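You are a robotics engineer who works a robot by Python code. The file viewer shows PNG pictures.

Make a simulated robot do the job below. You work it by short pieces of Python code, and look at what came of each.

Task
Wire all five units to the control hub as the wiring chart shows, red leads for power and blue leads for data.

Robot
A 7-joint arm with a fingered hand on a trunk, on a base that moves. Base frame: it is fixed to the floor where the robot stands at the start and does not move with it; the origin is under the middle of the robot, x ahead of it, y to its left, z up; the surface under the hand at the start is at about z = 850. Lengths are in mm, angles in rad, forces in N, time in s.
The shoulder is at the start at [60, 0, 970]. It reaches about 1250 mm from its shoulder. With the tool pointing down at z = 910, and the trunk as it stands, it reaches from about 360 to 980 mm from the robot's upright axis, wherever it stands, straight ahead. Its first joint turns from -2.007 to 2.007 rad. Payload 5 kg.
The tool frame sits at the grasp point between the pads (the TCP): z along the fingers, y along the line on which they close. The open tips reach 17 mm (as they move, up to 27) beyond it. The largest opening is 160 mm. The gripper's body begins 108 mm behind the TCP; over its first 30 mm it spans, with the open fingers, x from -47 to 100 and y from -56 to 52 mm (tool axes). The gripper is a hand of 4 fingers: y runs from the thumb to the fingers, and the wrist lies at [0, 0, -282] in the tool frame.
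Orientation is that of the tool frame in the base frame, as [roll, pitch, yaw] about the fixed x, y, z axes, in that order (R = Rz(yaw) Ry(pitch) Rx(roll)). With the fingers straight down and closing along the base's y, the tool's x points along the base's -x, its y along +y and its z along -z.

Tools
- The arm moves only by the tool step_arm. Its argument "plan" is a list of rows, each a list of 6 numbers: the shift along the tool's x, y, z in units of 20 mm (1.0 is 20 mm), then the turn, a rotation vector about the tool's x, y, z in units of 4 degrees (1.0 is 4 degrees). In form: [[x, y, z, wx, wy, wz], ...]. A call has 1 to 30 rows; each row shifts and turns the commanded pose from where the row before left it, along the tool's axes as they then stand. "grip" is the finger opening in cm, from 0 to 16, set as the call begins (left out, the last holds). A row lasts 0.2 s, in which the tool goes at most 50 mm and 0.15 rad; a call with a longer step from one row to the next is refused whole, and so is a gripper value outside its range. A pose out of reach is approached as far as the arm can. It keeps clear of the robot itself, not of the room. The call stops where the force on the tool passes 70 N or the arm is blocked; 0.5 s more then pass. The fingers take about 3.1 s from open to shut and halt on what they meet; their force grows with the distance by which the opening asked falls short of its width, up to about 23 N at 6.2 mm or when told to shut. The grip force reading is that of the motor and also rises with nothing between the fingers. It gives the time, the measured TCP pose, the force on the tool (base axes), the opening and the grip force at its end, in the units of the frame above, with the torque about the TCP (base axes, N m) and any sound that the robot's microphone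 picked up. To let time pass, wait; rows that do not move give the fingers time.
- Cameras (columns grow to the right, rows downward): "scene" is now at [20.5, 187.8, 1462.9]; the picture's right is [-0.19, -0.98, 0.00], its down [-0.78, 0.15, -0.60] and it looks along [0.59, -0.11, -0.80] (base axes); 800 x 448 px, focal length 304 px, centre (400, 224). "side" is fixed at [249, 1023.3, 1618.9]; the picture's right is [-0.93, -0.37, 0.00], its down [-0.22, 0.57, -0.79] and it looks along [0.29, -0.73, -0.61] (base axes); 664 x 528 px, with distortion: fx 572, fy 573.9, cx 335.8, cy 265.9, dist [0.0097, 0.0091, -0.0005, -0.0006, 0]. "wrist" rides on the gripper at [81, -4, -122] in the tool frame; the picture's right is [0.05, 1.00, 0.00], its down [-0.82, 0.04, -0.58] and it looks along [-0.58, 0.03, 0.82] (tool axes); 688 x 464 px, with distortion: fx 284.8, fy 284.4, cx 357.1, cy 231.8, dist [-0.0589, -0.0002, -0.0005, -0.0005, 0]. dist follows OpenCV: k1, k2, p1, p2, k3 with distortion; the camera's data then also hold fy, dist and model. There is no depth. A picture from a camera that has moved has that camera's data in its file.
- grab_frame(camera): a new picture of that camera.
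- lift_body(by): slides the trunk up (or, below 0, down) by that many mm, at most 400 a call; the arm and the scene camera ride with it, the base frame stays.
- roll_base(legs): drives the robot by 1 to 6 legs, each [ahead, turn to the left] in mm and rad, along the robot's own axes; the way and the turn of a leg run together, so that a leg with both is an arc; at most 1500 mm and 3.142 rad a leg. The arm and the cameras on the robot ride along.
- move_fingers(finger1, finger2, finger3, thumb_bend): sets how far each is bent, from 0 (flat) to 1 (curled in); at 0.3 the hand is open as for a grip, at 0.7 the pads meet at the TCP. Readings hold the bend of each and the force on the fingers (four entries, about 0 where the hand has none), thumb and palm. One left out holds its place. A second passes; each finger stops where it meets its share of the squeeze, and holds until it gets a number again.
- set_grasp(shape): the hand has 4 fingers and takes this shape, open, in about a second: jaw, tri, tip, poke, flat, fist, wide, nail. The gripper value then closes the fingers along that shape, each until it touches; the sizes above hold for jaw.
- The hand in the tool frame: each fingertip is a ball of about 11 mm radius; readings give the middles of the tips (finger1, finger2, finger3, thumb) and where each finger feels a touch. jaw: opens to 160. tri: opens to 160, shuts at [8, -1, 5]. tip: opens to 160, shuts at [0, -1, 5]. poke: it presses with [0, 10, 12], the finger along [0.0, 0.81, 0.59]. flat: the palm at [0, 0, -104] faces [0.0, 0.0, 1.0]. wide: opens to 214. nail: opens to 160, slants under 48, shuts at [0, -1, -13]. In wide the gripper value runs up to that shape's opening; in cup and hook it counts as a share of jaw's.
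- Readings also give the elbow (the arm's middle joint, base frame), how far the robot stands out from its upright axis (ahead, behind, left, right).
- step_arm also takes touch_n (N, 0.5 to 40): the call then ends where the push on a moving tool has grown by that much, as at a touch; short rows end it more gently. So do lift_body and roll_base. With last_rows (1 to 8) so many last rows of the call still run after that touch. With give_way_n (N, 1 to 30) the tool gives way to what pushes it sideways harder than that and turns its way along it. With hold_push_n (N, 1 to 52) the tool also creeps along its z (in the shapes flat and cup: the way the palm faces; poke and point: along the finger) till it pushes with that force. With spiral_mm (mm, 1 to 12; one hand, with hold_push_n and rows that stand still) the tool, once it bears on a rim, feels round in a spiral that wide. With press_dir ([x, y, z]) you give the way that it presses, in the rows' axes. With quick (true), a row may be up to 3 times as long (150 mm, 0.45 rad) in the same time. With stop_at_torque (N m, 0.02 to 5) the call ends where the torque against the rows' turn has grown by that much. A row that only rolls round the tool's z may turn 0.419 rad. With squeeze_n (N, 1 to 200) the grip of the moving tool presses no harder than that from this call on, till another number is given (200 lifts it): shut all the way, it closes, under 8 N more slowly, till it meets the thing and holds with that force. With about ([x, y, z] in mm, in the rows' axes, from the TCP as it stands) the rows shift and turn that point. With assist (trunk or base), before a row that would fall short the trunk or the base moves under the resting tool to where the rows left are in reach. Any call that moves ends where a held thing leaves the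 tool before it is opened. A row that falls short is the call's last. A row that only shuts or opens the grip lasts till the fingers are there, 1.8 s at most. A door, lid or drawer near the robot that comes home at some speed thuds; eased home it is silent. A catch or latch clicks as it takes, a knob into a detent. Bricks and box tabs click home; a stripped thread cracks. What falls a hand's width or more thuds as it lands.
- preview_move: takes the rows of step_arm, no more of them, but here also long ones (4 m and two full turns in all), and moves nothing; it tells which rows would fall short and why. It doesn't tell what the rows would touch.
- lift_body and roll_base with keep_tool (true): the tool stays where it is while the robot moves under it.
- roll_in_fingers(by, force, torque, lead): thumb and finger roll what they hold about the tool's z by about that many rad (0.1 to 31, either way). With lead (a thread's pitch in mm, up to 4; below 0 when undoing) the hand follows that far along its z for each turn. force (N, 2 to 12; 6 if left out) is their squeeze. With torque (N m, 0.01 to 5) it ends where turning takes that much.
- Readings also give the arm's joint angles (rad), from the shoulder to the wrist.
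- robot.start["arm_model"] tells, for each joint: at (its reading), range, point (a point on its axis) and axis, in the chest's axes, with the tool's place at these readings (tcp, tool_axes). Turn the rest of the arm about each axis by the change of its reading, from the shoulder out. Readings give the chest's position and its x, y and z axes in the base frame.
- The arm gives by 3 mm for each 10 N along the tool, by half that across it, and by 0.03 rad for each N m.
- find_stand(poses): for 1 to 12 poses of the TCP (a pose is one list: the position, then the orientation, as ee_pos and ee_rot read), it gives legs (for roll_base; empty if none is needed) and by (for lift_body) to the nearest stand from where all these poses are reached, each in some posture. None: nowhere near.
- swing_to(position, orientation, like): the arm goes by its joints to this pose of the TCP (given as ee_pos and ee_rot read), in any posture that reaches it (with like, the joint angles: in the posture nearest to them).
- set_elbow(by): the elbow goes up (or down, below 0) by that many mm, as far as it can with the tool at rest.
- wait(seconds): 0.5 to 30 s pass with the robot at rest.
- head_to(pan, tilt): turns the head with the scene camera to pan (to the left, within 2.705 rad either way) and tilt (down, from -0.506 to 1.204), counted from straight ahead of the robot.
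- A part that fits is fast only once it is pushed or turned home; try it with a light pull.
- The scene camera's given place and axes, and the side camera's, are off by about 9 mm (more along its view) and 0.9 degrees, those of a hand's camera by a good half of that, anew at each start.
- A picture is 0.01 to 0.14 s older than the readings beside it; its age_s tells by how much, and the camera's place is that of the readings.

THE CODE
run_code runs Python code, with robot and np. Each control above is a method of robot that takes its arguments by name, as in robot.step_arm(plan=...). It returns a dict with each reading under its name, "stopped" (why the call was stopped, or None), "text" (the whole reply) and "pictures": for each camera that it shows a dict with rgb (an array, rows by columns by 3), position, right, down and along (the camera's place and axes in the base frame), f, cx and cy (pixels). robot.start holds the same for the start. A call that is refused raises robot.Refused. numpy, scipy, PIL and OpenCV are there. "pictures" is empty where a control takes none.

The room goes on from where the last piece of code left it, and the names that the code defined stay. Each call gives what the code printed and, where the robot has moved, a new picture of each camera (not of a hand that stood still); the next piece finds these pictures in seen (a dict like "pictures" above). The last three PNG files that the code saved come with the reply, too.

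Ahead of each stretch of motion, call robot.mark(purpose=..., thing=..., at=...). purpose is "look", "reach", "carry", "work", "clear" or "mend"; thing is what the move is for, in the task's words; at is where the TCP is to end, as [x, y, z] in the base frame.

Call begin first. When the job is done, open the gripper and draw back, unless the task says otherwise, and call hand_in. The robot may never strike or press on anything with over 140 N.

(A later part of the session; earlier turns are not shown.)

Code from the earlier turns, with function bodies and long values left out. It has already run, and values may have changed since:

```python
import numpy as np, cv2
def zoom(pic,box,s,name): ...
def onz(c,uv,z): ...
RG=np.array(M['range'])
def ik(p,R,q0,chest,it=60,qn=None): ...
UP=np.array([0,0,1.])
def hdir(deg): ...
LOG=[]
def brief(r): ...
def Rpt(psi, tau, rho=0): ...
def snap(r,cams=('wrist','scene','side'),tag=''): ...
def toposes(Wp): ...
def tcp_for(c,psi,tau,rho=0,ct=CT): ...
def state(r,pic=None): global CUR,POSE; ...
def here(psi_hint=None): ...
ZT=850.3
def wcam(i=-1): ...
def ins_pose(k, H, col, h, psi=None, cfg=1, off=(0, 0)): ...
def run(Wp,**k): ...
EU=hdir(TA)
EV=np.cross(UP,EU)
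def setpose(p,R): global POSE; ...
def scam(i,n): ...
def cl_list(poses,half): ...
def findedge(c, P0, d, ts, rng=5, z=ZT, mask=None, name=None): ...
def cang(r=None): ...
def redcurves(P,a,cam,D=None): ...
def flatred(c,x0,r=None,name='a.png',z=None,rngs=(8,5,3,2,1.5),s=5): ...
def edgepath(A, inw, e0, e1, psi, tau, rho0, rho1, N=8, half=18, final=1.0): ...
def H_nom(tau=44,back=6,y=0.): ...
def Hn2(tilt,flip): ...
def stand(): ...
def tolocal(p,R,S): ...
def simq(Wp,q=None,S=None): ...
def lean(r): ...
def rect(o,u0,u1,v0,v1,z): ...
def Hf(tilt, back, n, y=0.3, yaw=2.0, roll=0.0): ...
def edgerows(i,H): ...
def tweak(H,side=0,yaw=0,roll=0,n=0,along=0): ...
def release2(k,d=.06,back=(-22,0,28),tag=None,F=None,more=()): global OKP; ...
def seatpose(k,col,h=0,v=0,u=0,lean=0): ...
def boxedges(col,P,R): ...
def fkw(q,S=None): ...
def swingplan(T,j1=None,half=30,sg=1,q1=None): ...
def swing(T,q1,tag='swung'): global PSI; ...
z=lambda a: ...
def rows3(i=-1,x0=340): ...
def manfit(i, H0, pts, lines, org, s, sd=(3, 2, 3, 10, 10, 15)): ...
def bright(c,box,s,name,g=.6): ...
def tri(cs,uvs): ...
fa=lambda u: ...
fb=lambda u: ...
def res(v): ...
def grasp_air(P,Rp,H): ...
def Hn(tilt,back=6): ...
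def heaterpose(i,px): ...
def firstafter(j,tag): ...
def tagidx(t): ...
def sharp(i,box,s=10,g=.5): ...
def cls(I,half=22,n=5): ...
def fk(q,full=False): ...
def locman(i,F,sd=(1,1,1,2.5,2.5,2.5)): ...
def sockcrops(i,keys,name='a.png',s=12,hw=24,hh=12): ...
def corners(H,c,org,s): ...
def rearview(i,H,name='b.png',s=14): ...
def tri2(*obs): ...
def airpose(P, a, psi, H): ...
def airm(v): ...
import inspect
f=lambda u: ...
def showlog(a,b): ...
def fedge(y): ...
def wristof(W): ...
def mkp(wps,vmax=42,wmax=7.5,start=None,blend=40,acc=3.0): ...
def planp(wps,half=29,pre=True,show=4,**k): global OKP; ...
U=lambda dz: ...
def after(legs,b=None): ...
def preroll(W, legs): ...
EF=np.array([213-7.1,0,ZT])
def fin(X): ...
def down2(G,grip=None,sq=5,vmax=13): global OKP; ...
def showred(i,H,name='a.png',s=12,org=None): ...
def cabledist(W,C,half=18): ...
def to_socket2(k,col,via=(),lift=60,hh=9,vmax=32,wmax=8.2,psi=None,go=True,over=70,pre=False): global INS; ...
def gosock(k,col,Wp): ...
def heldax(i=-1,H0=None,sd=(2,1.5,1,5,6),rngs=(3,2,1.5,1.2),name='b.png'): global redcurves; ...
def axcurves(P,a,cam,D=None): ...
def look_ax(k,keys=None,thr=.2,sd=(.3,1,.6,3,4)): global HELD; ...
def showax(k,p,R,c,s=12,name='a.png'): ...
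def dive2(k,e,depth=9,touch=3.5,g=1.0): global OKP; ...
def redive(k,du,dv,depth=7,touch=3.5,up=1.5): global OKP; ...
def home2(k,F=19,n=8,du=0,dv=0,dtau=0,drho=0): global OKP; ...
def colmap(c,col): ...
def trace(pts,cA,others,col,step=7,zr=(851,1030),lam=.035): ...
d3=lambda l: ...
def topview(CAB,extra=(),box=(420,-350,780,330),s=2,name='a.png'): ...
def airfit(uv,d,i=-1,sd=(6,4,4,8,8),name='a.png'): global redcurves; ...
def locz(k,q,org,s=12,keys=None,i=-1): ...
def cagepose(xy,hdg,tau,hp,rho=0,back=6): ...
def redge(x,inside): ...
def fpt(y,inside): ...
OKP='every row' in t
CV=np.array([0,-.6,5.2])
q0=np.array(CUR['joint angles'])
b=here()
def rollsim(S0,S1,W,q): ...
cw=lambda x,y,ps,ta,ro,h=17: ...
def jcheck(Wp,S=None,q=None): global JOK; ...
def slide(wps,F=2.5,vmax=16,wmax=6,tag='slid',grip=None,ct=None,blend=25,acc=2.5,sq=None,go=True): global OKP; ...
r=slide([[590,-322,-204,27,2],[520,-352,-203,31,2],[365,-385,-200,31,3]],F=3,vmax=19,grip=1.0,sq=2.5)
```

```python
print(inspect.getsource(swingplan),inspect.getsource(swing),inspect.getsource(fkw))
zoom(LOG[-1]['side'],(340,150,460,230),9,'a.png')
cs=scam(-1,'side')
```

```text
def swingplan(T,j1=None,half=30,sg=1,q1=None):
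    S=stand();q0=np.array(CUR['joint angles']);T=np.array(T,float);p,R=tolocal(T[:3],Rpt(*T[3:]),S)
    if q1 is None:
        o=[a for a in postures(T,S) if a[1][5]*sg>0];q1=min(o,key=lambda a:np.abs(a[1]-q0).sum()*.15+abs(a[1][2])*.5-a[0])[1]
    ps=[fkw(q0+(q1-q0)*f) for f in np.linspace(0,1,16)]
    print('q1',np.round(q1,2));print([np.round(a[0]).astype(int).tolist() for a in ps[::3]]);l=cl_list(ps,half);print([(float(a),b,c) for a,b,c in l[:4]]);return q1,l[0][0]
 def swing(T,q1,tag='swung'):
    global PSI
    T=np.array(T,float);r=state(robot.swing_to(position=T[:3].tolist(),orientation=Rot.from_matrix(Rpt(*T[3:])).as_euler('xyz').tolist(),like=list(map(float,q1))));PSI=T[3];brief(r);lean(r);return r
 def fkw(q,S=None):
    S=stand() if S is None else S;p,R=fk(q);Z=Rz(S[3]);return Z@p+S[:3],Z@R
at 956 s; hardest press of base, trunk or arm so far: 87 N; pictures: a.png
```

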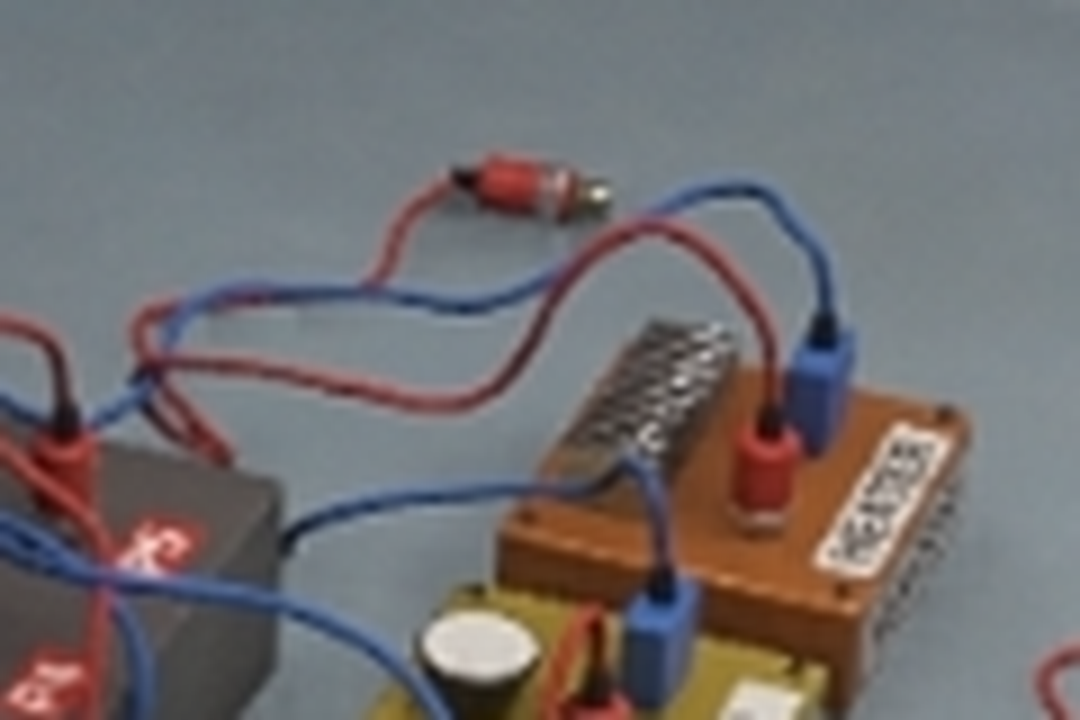

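```python
a_=onz(cs,(390.3,169.2),ZT+8);b_=onz(cs,(407.3,171.6),ZT+8);hd=np.degrees(np.arctan2(*(b_-a_)[1::-1]))%360;x5=np.r_[((a_+b_)/2)[:2],hd];print(x5,np.linalg.norm(a_-b_))
S=np.array([-330,-373,1042,1.561]);Hv=cagepose(x5[:2],hd-360,15,85,rho=2)
q,e_=ik(*tolocal(Hv[:3],Rpt(*Hv[3:]),S),np.array([1.55,.95,0,.9,0,1.1,2.0]),np.zeros(3));print(np.round(q,2),e_);qH=q.copy()
G=cagepose(x5[:2],hd-360,15,15,rho=2)
SA=[cw(590,-362,-170,12,2),cw(545,-390,-132,7,2),cw(485,-395,-102,3,2),cw(420,-388,-95,0,2)]
q=jcheck(mkp([G]+SA,start=Hv,vmax=20,wmax=6),S,q)[-1]
Ef=edgepath(fpt(-360,9)+[0,0,7.9],EU,9,4,-93.3,-42,3,26)
q=jcheck(mkp([cw(330,-378,-94,-12,3),cw(240,-366,-93.3,-40,3),Ef[0],Ef[-1]],start=SA[-1],vmax=20,wmax=6),S,q)[-1];qE=q.copy()
I4=ins_pose('P4',Hn2(40,True),'R',9,psi=-25)
for mid in([np.r_[330,-330,1010,-120,-10,15]],[np.r_[420,-330,1040,-160,15,15]]):
    q=jcheck(mkp([Ef[-1]+U(60)]+mid,start=Ef[-1],vmax=30,wmax=7),S,qE)[-1];S2=np.array([-325,40,1042,1.561]);m2=mid[0]+[4,413,0,0,0,0]
    q=jcheck(mkp([I4+U(90),I4],start=m2,vmax=30,wmax=7),S2,q)[-1]
```

```text
[ 595.52 -334.32  184.6 ] 47.14940565465034
[ 1.62  0.87  0.09  1.06 -0.1   0.95  1.52] 1.0478663890929216e-05
q1 1.62..1.94 q2 0.73..0.93 q3 0.09..0.42 q4max 1.53 q5 -0.35..-0.10 |q6|min 0.87 q7 0.24..1.52 err 0.000 chest 0.25 end [ 1.94  0.73  0.42  1.53 -0.35  0.92  0.24]   <-- CHEST
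final offset 1.0
q1 1.21..1.94 q2 0.46..0.73 q3 -0.02..0.42 q4max 2.32 q5 -1.32..-0.35 |q6|min 0.82 q7 0.24..1.73 err 0.000 chest 0.23 end [ 1.21  0.47 -0.02  2.32 -1.32  0.86  1.73]   <-- CHEST
q1 1.21..1.55 q2 0.31..0.47 q3 -0.02..0.11 q4max 2.32 q5 -1.32..-0.42 |q6|min 0.85 q7 0.90..1.73 err 0.000 chest -0.01 end [ 1.55  0.36  0.11  1.79 -0.42  0.93  0.9 ] 
q1 1.17..1.56 q2 0.36..0.82 q3 -0.56..0.11 q4max 1.79 q5 -0.42..-0.28 |q6|min 0.16 q7 0.90..2.42 err 0.000 chest -0.00 end [ 1.17  0.82 -0.56  1.47 -0.28  0.16  2.42] 
q1 1.21..1.59 q2 0.32..0.47 q3 -0.02..0.09 q4max 2.32 q5 -1.32..-0.29 |q6|min 0.76 q7 1.39..1.73 err 0.000 chest 0.01 end [ 1.59  0.4   0.09  1.68 -0.29  0.76  1.41] 
q1 1.18..1.59 q2 0.39..0.81 q3 -0.53..0.09 q4max 1.68 q5 -0.40..-0.29 |q6|min 0.17 q7 1.41..2.51 err 0.000 chest 0.01 end [ 1.18  0.81 -0.53  1.47 -0.39  0.17  2.51]
at 956 s; hardest press of base, trunk or arm so far: 87 N; pictures: none, as the robot has not moved
```

```python
S=stand()
def ikq3(W,S,q,q3):
    q=np.array(q,float)
    for it in range(40):
        q[2]=q3;q,e_=ik(*tolocal(W[:3],Rpt(*W[3:]),S),q,np.zeros(3))
    return q,e_
for q3 in(0,-.2,-.35):
    q,e_=ikq3(Hv,S,[1.45,.95,0,.9,0,1.1,1.6],q3);print(q3,np.round(q,2),e_)
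    q=jcheck(mkp([G]+SA,start=Hv,vmax=20,wmax=6),S,q)[-1]
qH,e_=ikq3(Hv,S,[1.45,.95,0,.9,0,1.1,1.6],-.2)
L1=here()+np.r_[25,0,95,0,0,0];Wl=mkp([L1],vmax=30);Q=jcheck(Wl)
ps=[fkw(Q[-1]+(qH-Q[-1])*f) for f in np.linspace(0,1,16)];print([np.round(a[0]).astype(int).tolist() for a in ps[::2]],cl_list(ps,20)[:4])
```

```text
0 [ 1.43  0.88  0.    1.03 -0.06  0.97  1.64] 9.377032167904083e-05
q1 1.43..1.72 q2 0.71..0.93 q3 -0.00..0.35 q4max 1.54 q5 -0.30..-0.06 |q6|min 0.89 q7 0.38..1.65 err 0.000 chest 0.11 end [ 1.72  0.71  0.35  1.54 -0.3   0.91  0.38] 
-0.2 [ 1.33  0.89 -0.2   1.03  0.13  0.98  1.55] 5.84009805251534e-05
q1 1.33..1.60 q2 0.69..0.94 q3 -0.20..0.15 q4max 1.54 q5 -0.13..0.14 |q6|min 0.89 q7 0.25..1.55 err 0.000 chest 0.02 end [ 1.59  0.69  0.15  1.54 -0.13  0.89  0.25] 
-0.35 [ 1.26  0.9  -0.35  1.03  0.28  0.99  1.47] 7.03085502252531e-05
q1 1.26..1.50 q2 0.68..0.95 q3 -0.35..-0.01 q4max 1.54 q5 0.00..0.29 |q6|min 0.88 q7 0.16..1.47 err 0.000 chest -0.05 end [ 1.48  0.68 -0.01  1.54  0.    0.88  0.16] 
q1 1.43..1.57 q2 0.39..0.48 q3 0.10..0.26 q4max 2.05 q5 1.95..2.24 |q6|min 0.39 q7 -0.30..0.06 err 0.000 chest 0.00 end [ 1.57  0.39  0.26  1.93  2.24 -0.54 -0.3 ] 
[[389, -382, 966], [493, -360, 1004], [568, -324, 1036], [612, -283, 1051], [630, -250, 1043], [629, -238, 1015], [619, -254, 977], [606, -300, 947]] [(np.float64(69.0), 'table', 'nail'), (np.float64(97.4), 'unit h', 'thumb'), (np.float64(100.9), 'feat h', 'thumb'), (np.float64(127.2), 'plug hD', 'thumb')]
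at 956 s; hardest press of base, trunk or arm so far: 87 N; pictures: none, as the robot has not moved
```

```python
robot.mark(purpose='mend',thing='red lead',at=G[:3].round().tolist());OKP=True
r=run(Wl,pics=False,grip=2.6,squeeze_n=4,quiet=True)
r=swing(Hv,qH);snap(r,tag='over R5a');print(here()-Hv)
w=wcam(-1);x5=flatred(w,x5,rngs=(8,5,3,2,1.5));print(x5)
```

```text
t 963.0 stop None pos [ 599.2 -330.6  939.5] psi/tau/roll [-175.5   15.2    2.1] F [ 0.4 -0.1 -0.6] open 25.7 gf 0.0
  bend [0.02, 0.64, 0.02, 0.64] ff [0.1, 0.0, 0.0, 0.0, 0.0, 0.0] tips [0.5, 23.8, 6.0] [0.2, -26.1, 3.2] q [ 1.31  0.89 -0.23  1.03  0.16  0.97  1.53]
[ 0.06  0.54  0.12 -0.09  0.29 -0.09]
red fit [ 595.15 -329.99  181.43] n 114 err 0.21
[ 595.15 -329.99  181.43]
at 963 s; hardest press of base, trunk or arm so far: 87 N; pictures: scene, wrist, side, a.png
```

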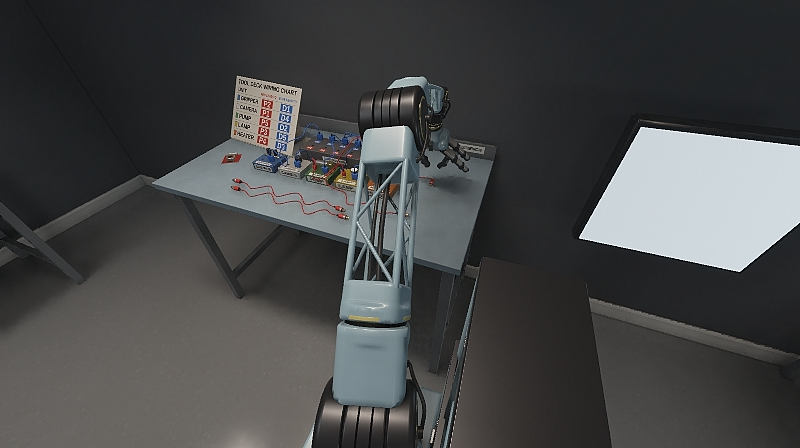

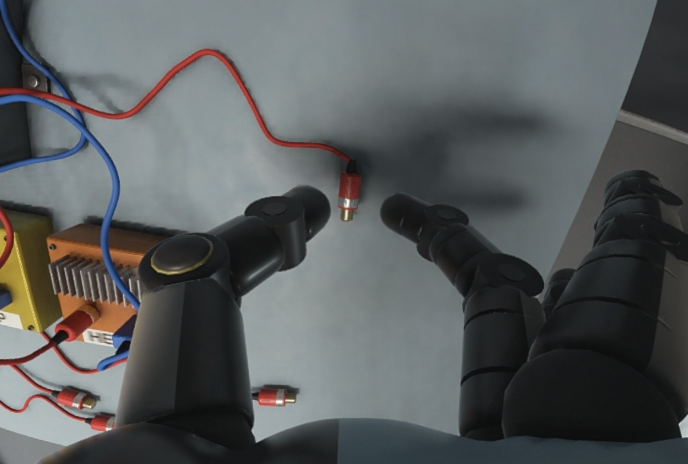

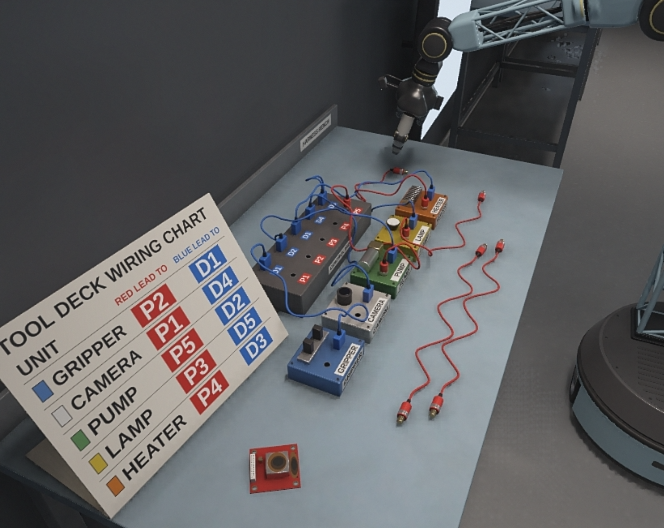

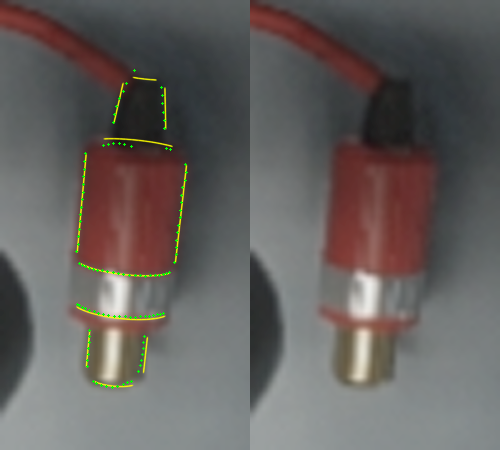

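```python
G=tcp_for(np.r_[x5[:2]-7*hdir(x5[2])[:2],ZT+14.3],x5[2]-360,8,1,CV)
r=down2(G,sq=4,vmax=16)
OKP=True;b=here();r=run(np.array([b,b+U(.6),b+U(.9),b+U(.9)]),grip=0.8,squeeze_n=4,tag='caged');cang();p,R=POSE;print('height %.1f'%((p+R@CV)[2]-ZT));zoom(LOG[-1]['wrist'],(280,130,430,290),4,'a.png')
```

```text
touch True [None, None, None, [-8.5, -28.8, 19.4]] off [-1.33 -0.72  0.78 -0.15 -0.34 -0.34] pinch height 14.3 [0.1, 0.1, 0.0, 0.1, 1.0, 0.1] [0.1, -0.1, 0.8] [0.5, 23.8, 6.0] [0.2, -26.1, 3.2]
t 968.8 stop None pos [ 599.2 -331.2  872. ] psi/tau/roll [-178.7    7.8    0.7] F [-0.2 -0.3  2.6] open 9.9 gf 3.9
  bend [0.18, 0.69, 0.19, 0.67] ff [0.1, 3.1, 0.0, 0.0, 3.0, 0.0] tips [0.1, 12.7, 5.6] [-0.2, -16.6, 4.7] q [ 1.33  1.03 -0.23  0.9   0.19  1.1   1.59]
  miss [-0.15  0.63 -0.12 -0.06  0.11  0.06] []
contact [([-1.4, -6.2, 3.4], 30.7), ([-0.2, 9.2, 4.2], 24.6)] ff [0.1, 3.1, 0.0, 0.0, 3.0, 0.0] F [-0.2, -0.3, 2.6] z 872.0 gap 29.3
height 15.9
at 969 s; hardest press of base, trunk or arm so far: 87 N; pictures: scene, wrist, side, a.png
```

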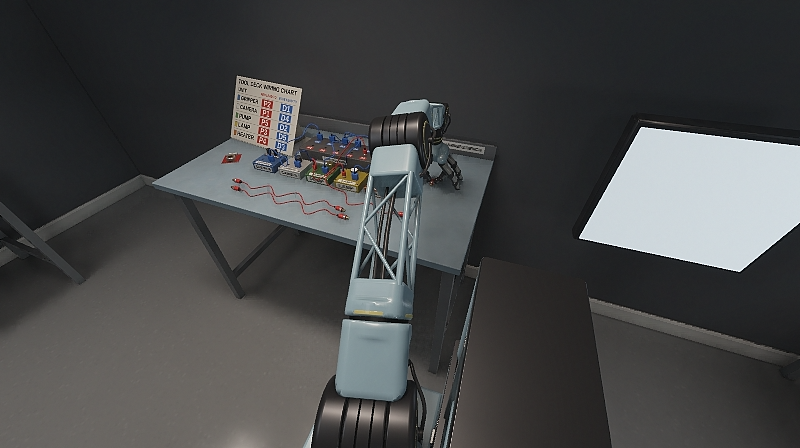

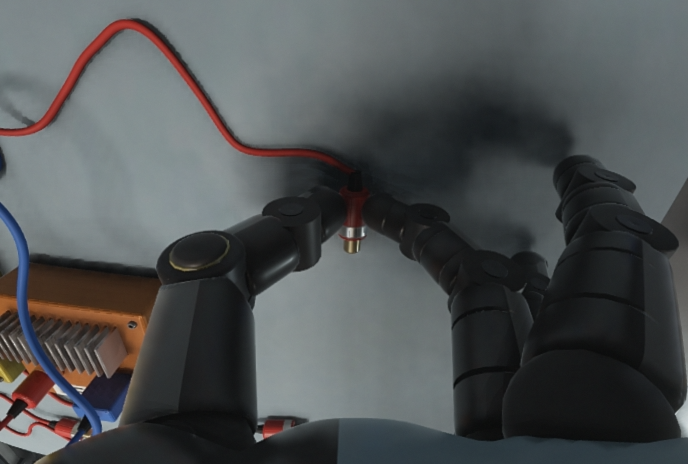

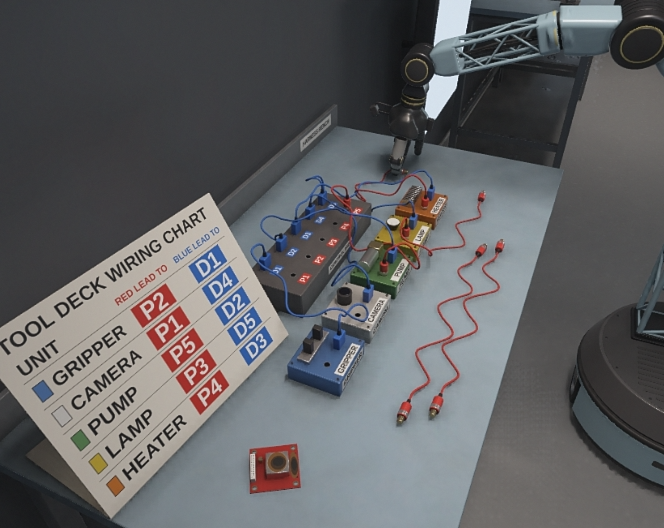

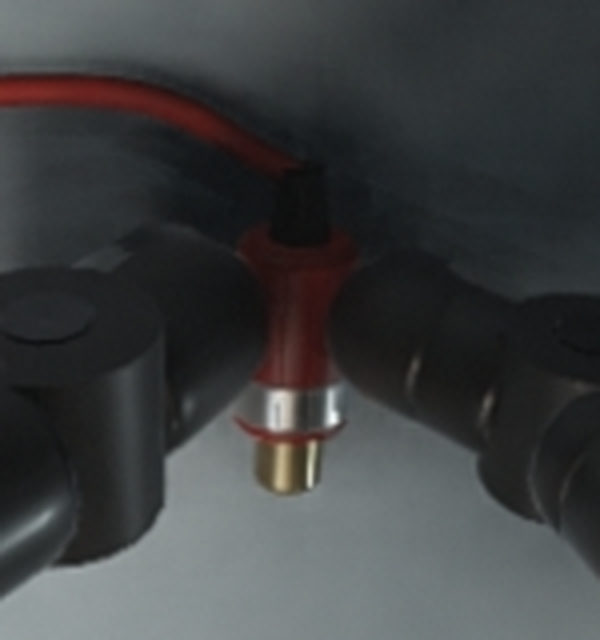

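```python
r=slide([[592,-362,-163,7,1],[555,-388,-130,5,1],[500,-395,-103,2,1],[450,-392,-95,0,1]],F=4,vmax=13,wmax=6.5)
zoom(LOG[-1]['wrist'],(280,130,430,290),4,'a.png')
```

```text
q1 1.34..1.55 q2 0.75..1.03 q3 -0.23..0.08 q4max 1.43 q5 -0.07..0.19 |q6|min 0.95 q7 0.20..1.59 err 0.000 chest -0.01 end [ 1.55  0.75  0.08  1.43 -0.07  0.95  0.2 ] 
18 rows [(np.float64(1.3), 'table', 'nail'), (np.float64(74.0), 'unit h', 'thumb'), (np.float64(88.0), 'feat h', 'thumb')]
t 972.8 stop None pos [ 450.5 -392.2  871.4] psi/tau/roll [-95.3  -0.2   1.2] F [1.8 0.3 3.2] open 10.0 gf 3.8
  bend [0.18, 0.68, 0.19, 0.67] ff [0.0, 4.8, 0.1, 0.0, 2.5, 0.0] tips [0.0, 13.9, 6.3] [0.0, -16.8, 3.9] q [ 1.52  0.74  0.05  1.43 -0.05  0.95  0.19]
  miss [ 0.13 -0.86  0.07 -0.22 -0.17  0.2 ] []
contact [([0.2, -6.0, 3.9], 33.1), ([-0.2, 9.5, 4.7], 26.3)] ff [0.0, 4.8, 0.1, 0.0, 2.5, 0.0] F [1.8, 0.3, 3.2] z 871.4 gap 30.7
pinch [ 450.2 -392.9  866.2] height 15.9
at 973 s; hardest press of base, trunk or arm so far: 87 N; pictures: scene, wrist, side, a.png
```

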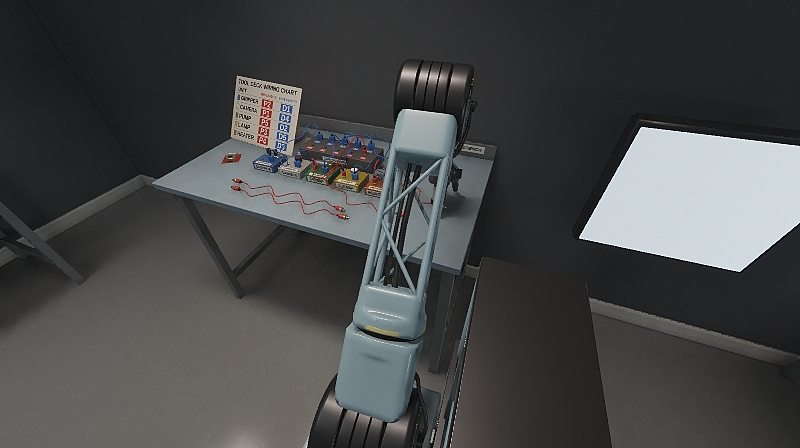

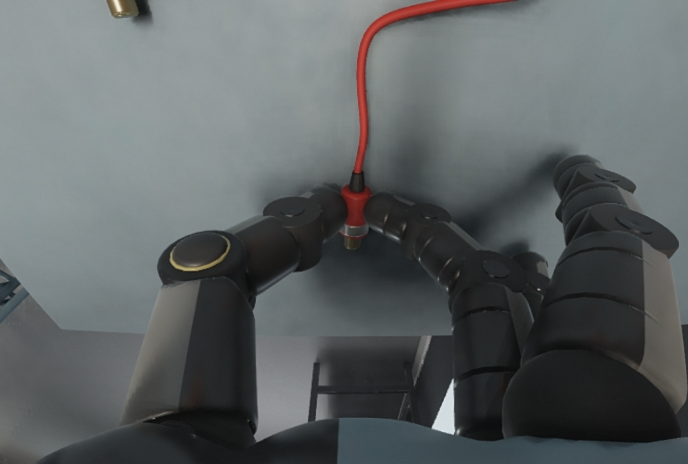

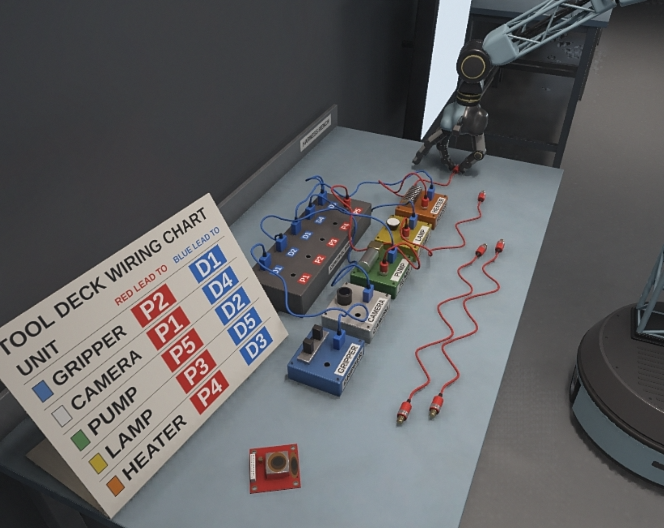

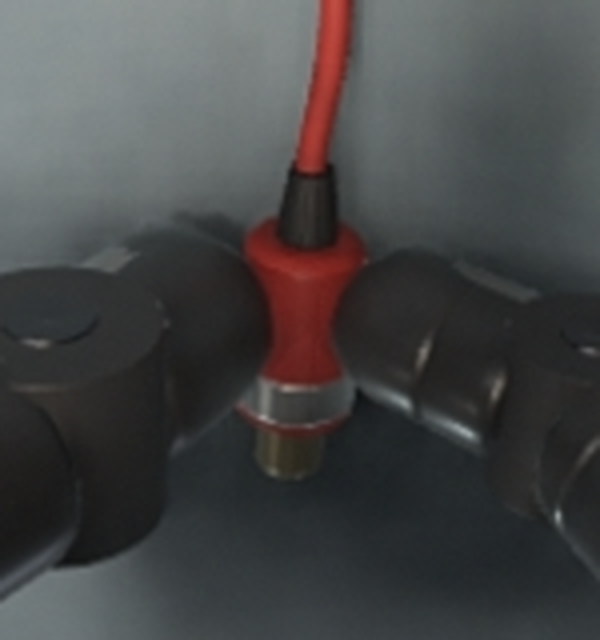

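```python
zoom(LOG[-1]['side'],(340,140,500,240),8,'a.png')
r=slide([[290,-372,-94,0,1]],F=4,vmax=17,wmax=6.5)
zoom(LOG[-1]['side'],(340,140,540,240),7,'b.png')
```

```text
q1 1.50..1.53 q2 0.49..0.74 q3 0.05..0.06 q4max 1.91 q5 -0.05..-0.05 |q6|min 0.73 q7 0.19..0.23 err 0.000 chest -0.03 end [ 1.5   0.49  0.06  1.91 -0.05  0.73  0.23] 
12 rows [(np.float64(2.2), 'table', 'nail'), (np.float64(121.7), 'plug hD', 'cam'), (np.float64(126.8), 'unit h', 'cam')]
t 975.7 stop None pos [ 289.3 -372.7  871.8] psi/tau/roll [-94.2   0.    0.9] F [ 2.1 -0.8  4. ] open 10.0 gf 4.4
  bend [0.18, 0.68, 0.19, 0.67] ff [0.0, 4.9, 0.0, 0.0, 2.6, 0.1] tips [0.0, 13.9, 6.3] [0.0, -16.8, 3.9] q [ 1.48  0.49  0.04  1.91 -0.03  0.73  0.21]
  miss [-0.82 -1.78 -1.56 -0.09 -0.01 -0.17] []
contact [([-0.5, -5.2, 3.5], 34.2), ([0.2, 9.6, 5.1], 28.0)] ff [0.0, 4.9, 0.0, 0.0, 2.6, 0.1] F [2.1, -0.8, 4.0] z 871.8 gap 30.7
pinch [ 289.2 -373.8  864.7] height 14.4
at 976 s; hardest press of base, trunk or arm so far: 87 N; pictures: scene, wrist, side, a.png, b.png
```

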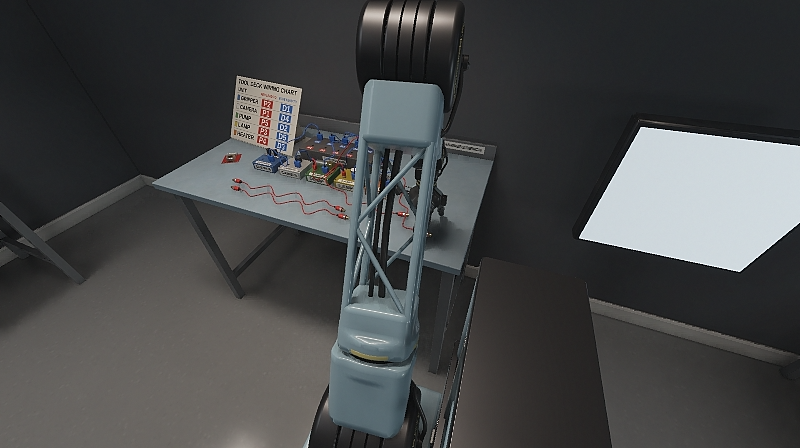

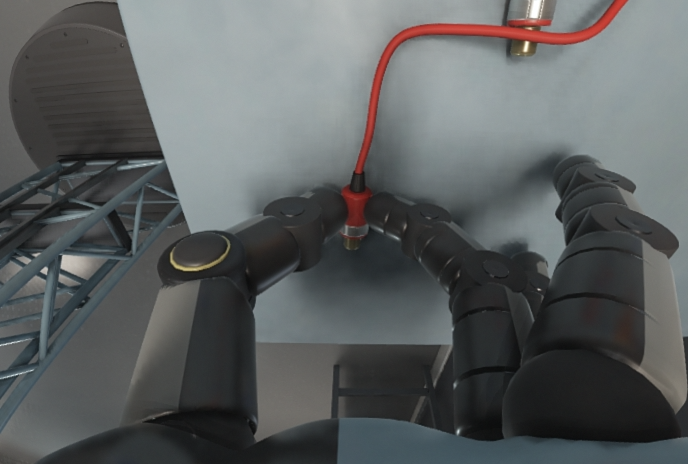

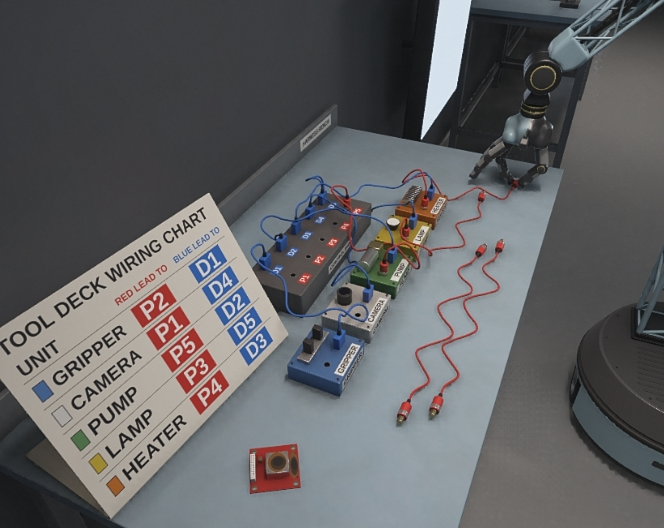

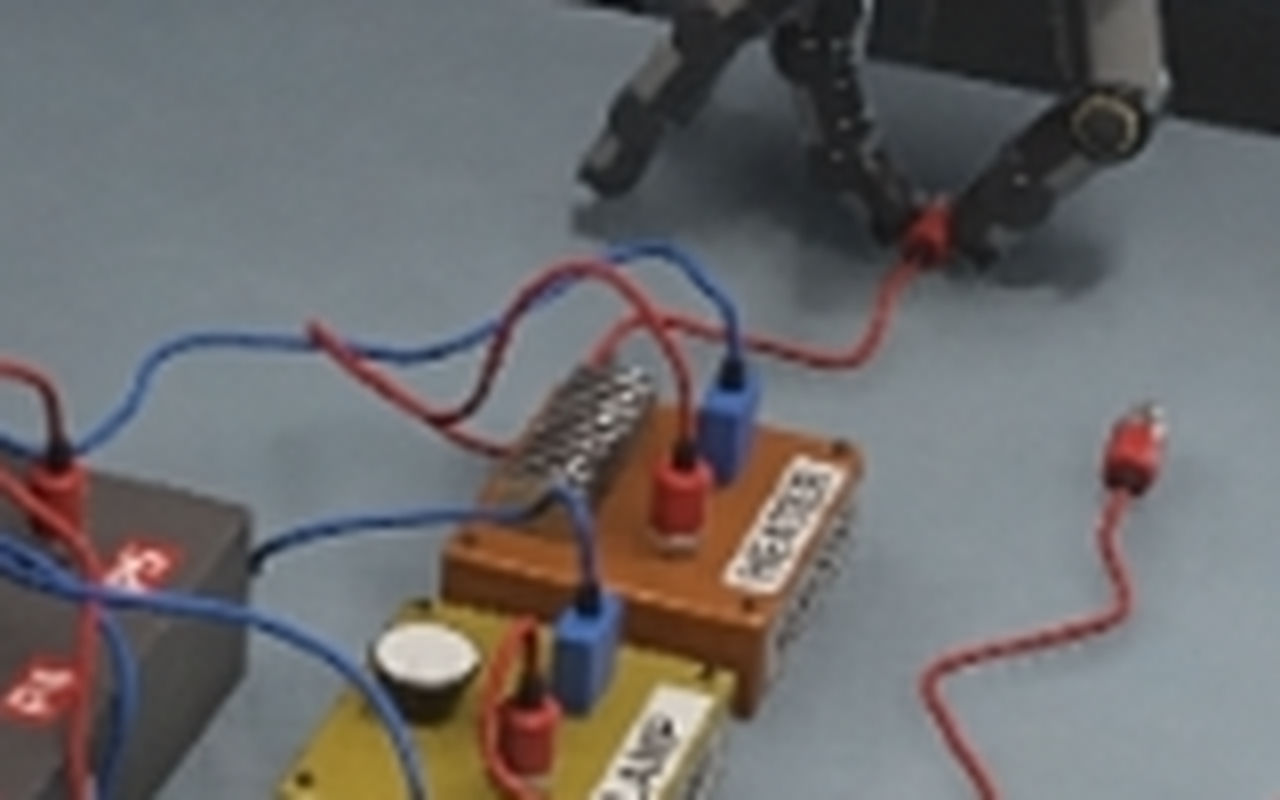

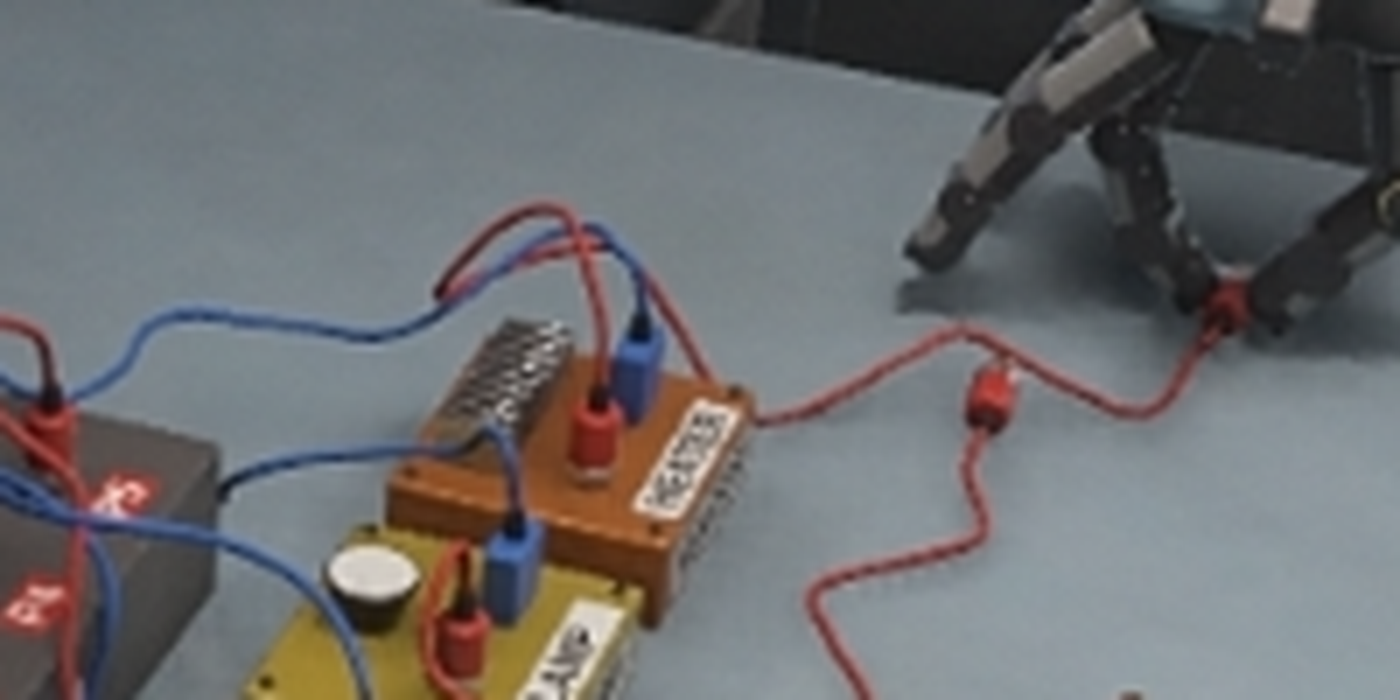

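```python
X=fpt(-345,42);r=slide([[X[0],X[1],-93.3,0,1]],F=4,vmax=13)
r=state(robot.roll_base(legs=[[230,0]],keep_tool=True));lean(r);brief(r);cang();print(r['robot x, y, heading'],here());snap(r,tag='rolled')
w=wcam(-1);o,pts=findedge(w,EF,EV,np.arange(-340,-230,18),rng=8);p,R=POSE;print(fin(p+R@CV),p+R@CV)
zoom(LOG[-1]['side'],(340,140,570,240),6,'a.png')
```

```text
q1 1.43..1.48 q2 0.40..0.49 q3 0.04..0.05 q4max 2.06 q5 -0.04..-0.03 |q6|min 0.66 q7 0.21..0.26 err 0.000 chest -0.04 end [ 1.43  0.4   0.05  2.06 -0.04  0.66  0.26] 
8 rows [(np.float64(0.7), 'table', 'nail'), (np.float64(131.3), 'unit h', 'f1'), (np.float64(156.9), 'plug hD', 'f1')]
t 977.9 stop None pos [ 227.7 -345.7  871.4] psi/tau/roll [-92.8  -0.2   1.4] F [ 2.  -0.8  3.8] open 10.0 gf 4.1
  bend [0.18, 0.68, 0.19, 0.67] ff [0.0, 5.4, 0.1, 0.1, 2.8, 0.0] tips [0.1, 15.2, 6.2] [0.0, -16.8, 3.9] q [ 1.42  0.4   0.04  2.06 -0.04  0.66  0.25]
  miss [-0.13 -1.09  1.82  0.47 -0.08  0.19] []
contact [([-0.2, -7.1, 3.8], 28.2), ([0.4, 10.2, 4.8], 25.3)] ff [0.0, 5.4, 0.1, 0.1, 2.8, 0.0] F [2.0, -0.8, 3.8] z 871.4 gap 32.0
pinch [ 227.7 -348.   866.5] height 16.2
t 983.1 stop None pos [ 227.2 -344.4  871.9] psi/tau/roll [-92.5  -0.1   1.1] F [ 0.5 -1.4  4. ] open 10.0 gf 4.1
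  bend [0.18, 0.68, 0.19, 0.67] ff [0.0, 4.4, 0.0, 0.0, 3.6, 0.1] tips [0.1, 15.2, 6.2] [0.0, -16.8, 3.9] q [ 1.78  0.41 -0.01  2.05  0.01  0.66 -0.2 ]
contact [([-1.0, -9.1, 3.9], 23.9), ([0.0, 9.4, 5.2], 29.0)] ff [0.0, 4.4, 0.0, 0.0, 3.6, 0.1] F [0.5, -1.4, 4.0] z 871.9 gap 32.0
[-328.0, -272.6, 1.564] [ 227.12 -344.17  870.65  -92.44   -0.19    1.02]
edge offsets [-0.1  0.1  0.2 -0.  -0.  -7.7 -7.7]
40.611673680286295 [ 226.61 -344.17  865.44]
at 983 s; hardest press of base, trunk or arm so far: 87 N; pictures: scene, wrist, side, a.png
```

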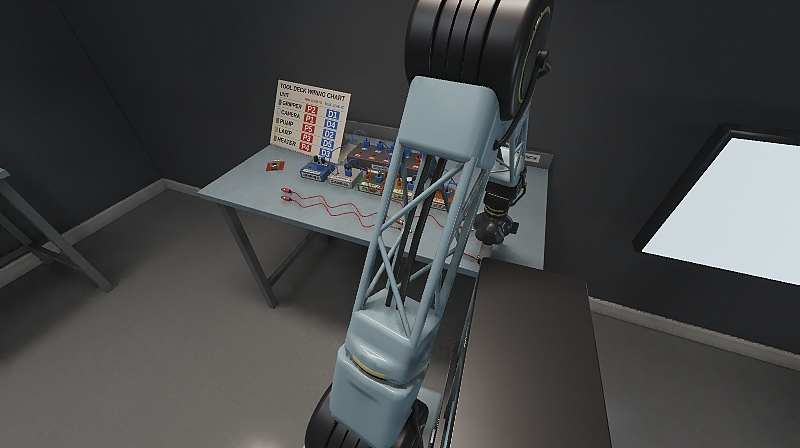

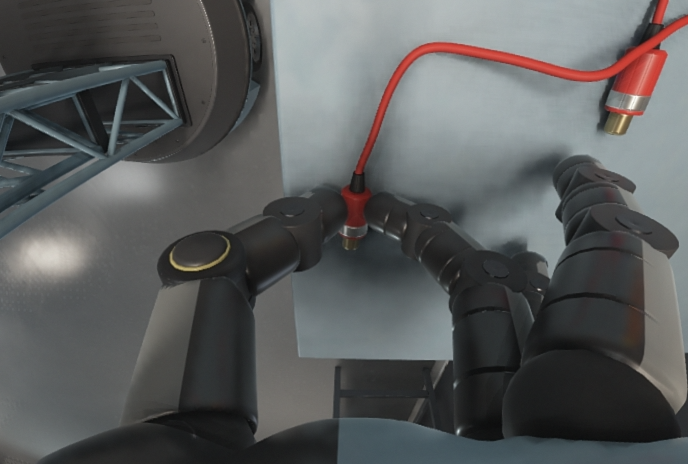

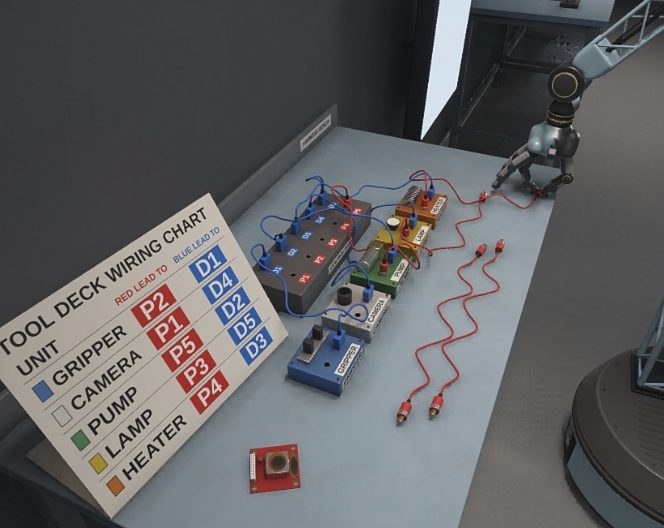

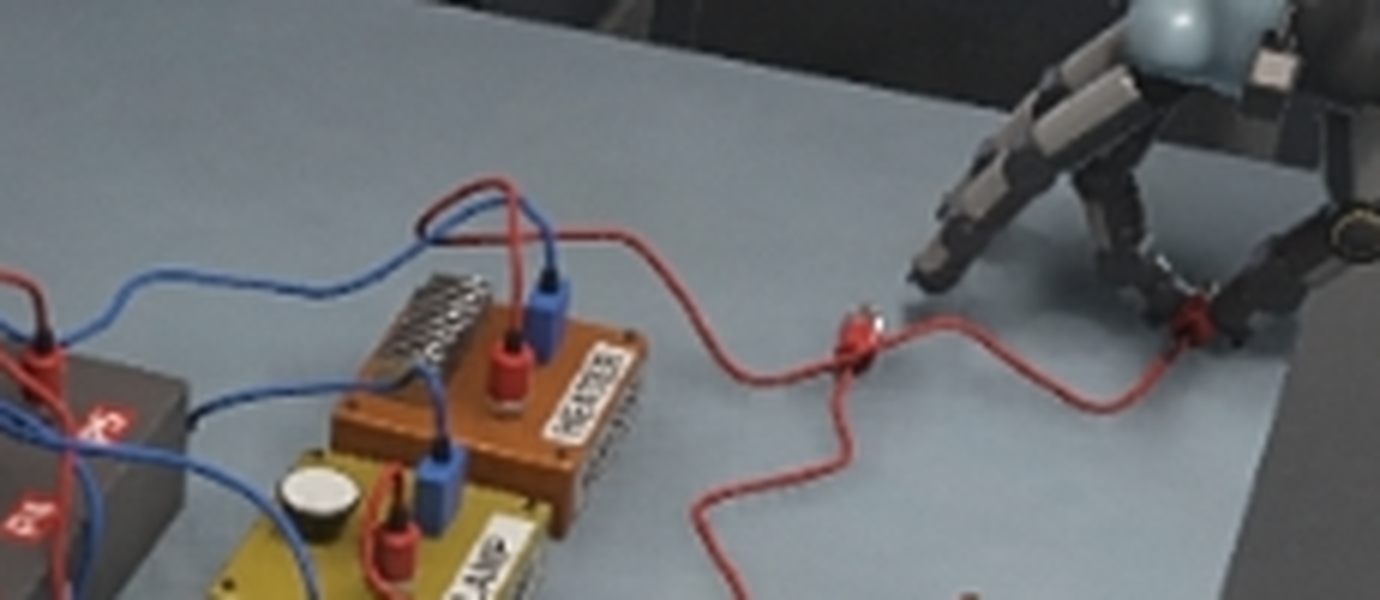

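```python
p,R=POSE;c0=p+R@CV;xs=flatred(w,np.r_[c0[:2]+7*hdir(-93)[:2],-93],name=None,rngs=(4,3,2,1.5));print('back %.1f'%((xs[:2]-c0[:2])@hdir(xs[2])[:2]))
X=c0-(fin(c0)-11)*EU-1.5*EV
r=slide([[X[0],X[1],-93.3,-42,3]],F=3,vmax=10,wmax=6,grip=1.12)
w=wcam(-1);o,pts=findedge(w,EF,EV,np.arange(-330,-230,14),rng=6);p,R=POSE;print(fin(p+R@CV));zoom(LOG[-1]['wrist'],(290,150,430,260),6,'a.png')
```

```text
red fit [ 226.05 -350.05  -95.02] n 79 err 0.20
back 5.9
q1 1.09..1.78 q2 0.40..0.52 q3 -0.44..-0.02 q4max 2.17 q5 -0.82..0.01 |q6|min 0.62 q7 -0.20..0.86 err 0.000 chest 0.07 end [ 1.09  0.52 -0.42  2.17 -0.82  0.76  0.86] 
9 rows [(np.float64(-1.0), 'table', 'nail'), (np.float64(130.9), 'unit h', 'f1'), (np.float64(161.1), 'plug hD', 'f1')]
t 985.4 stop None pos [ 198.4 -340.7  870.4] psi/tau/roll [-93.2 -41.6   3.6] F [0.8 0.3 4.3] open 11.9 gf 0.1
  bend [0.17, 0.68, 0.19, 0.67] ff [2.1, 2.3, 0.0, 0.0, 1.9, 0.0] tips [0.1, 15.2, 6.2] [-0.4, -17.6, 3.3] q [ 1.01  0.53 -0.52  2.17 -0.77  0.72  0.81]
  miss [ 0.83 -0.77  1.42  0.17  0.42  0.56] []
contact [([3.5, -7.2, 2.2], 29.9), ([2.6, 9.7, 6.7], 36.5)] ff [2.1, 2.3, 0.0, 0.0, 1.9, 0.0] F [0.8, 0.3, 4.3] z 870.4 gap 32.8
pinch [ 197.9 -344.7  866.8] height 16.5
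edge offsets [-1.  -1.   0.1 -1.2  0.6  0.7  0.6 -5.7]
11.92736361112518
at 985 s; hardest press of base, trunk or arm so far: 87 N; pictures: scene, wrist, side, a.png
```

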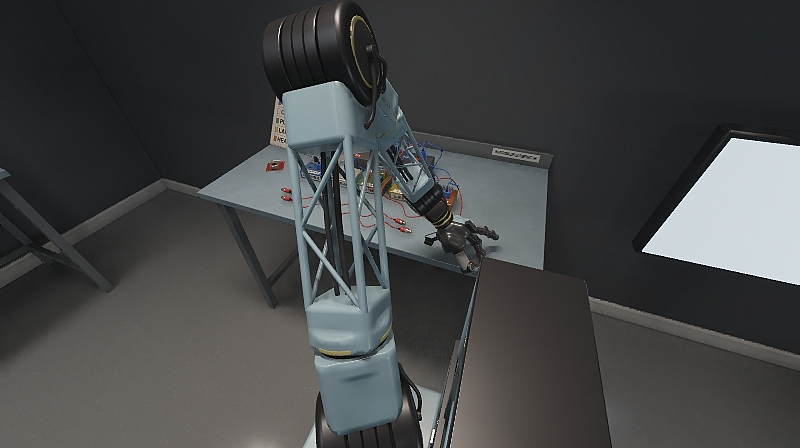

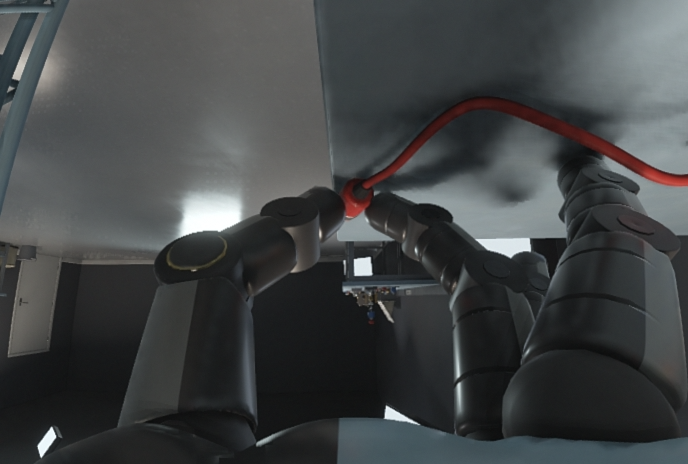

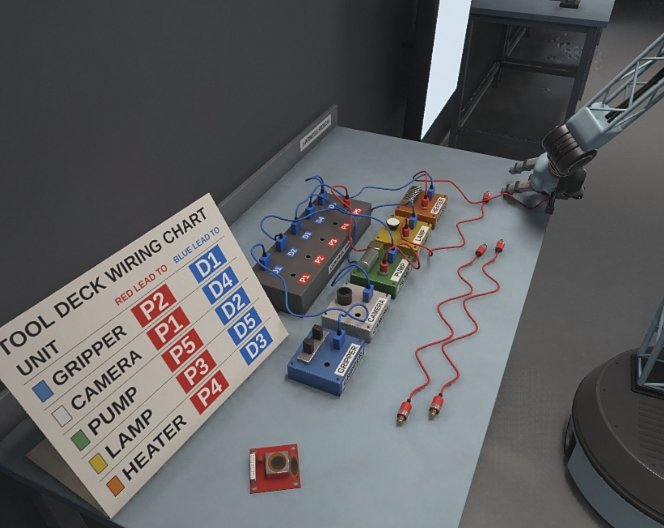

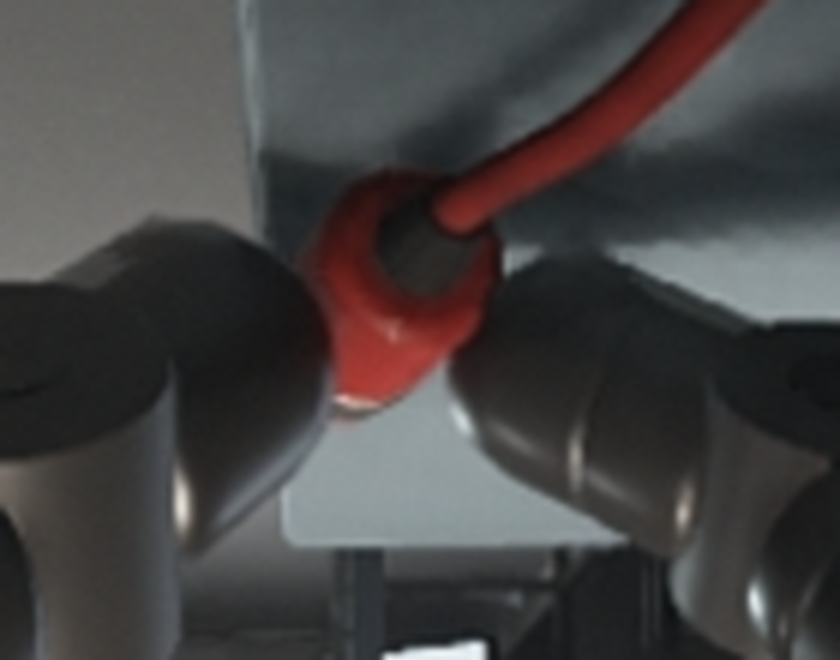

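```python
print(CUR['elbow']);Hx=heldax(-1,tweak(H_nom(-42,5,-1),yaw=-12,n=0),sd=(5,2,9,6,3),rngs=(4,3,2,1.5),name=None) if False else None
robot.mark(purpose='reach',thing='red lead',at=here()[:3].round().tolist())
r=state(robot.set_elbow(by=40));lean(r);brief(r);cang();print(r['elbow']);snap(r,tag='elbow')
w=wcam(-1);o,pts=findedge(w,EF,EV,np.arange(-330,-240,14),rng=6);p,R=POSE;c0=p+R@CV;print(fin(c0),c0)
global_rc=redcurves;redcurves=axcurves
xs=flatred(w,np.r_[c0[:2]+5*hdir(-105)[:2],-105],name='a.png',rngs=(4,3,2,1.5),s=9);redcurves=global_rc
print('back %.1f'%((xs[:2]-c0[:2])@hdir(xs[2])[:2]),fin(xs))
```

```text
[-70.8, -85.2, 1452.7]
!! ['out of reach, approached as far as the arm can: row 1']
t 986.7 stop None pos [ 198.6 -340.7  870.7] psi/tau/roll [-92.9 -41.8   3.7] F [ 0.9 -0.6  3.1] open 11.2 gf 0.1
  bend [0.18, 0.68, 0.19, 0.67] ff [2.8, 2.2, 0.0, 0.1, 2.5, 0.1] tips [0.1, 15.2, 6.2] [-0.1, -17.6, 3.7] q [ 1.18  0.49 -0.31  2.17 -0.89  0.79  0.92]
contact [([3.7, -7.8, 2.0], 28.3), ([2.0, 10.2, 6.0], 31.8)] ff [2.8, 2.2, 0.0, 0.1, 2.5, 0.1] F [0.9, -0.6, 3.1] z 870.7 gap 32.8
[-68.0, -126.2, 1461.1]
edge offsets [-0.2 -0.2 -0.4 -0.5  0.3  0.3  0.3]
12.578056921881492 [ 198.52 -344.37  867.73]
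red fit [ 197.16 -355.32 -103.92] n 49 err 0.27
back 11.0 11.852282913482084
at 987 s; hardest press of base, trunk or arm so far: 87 N; pictures: scene, wrist, side, a.png
```

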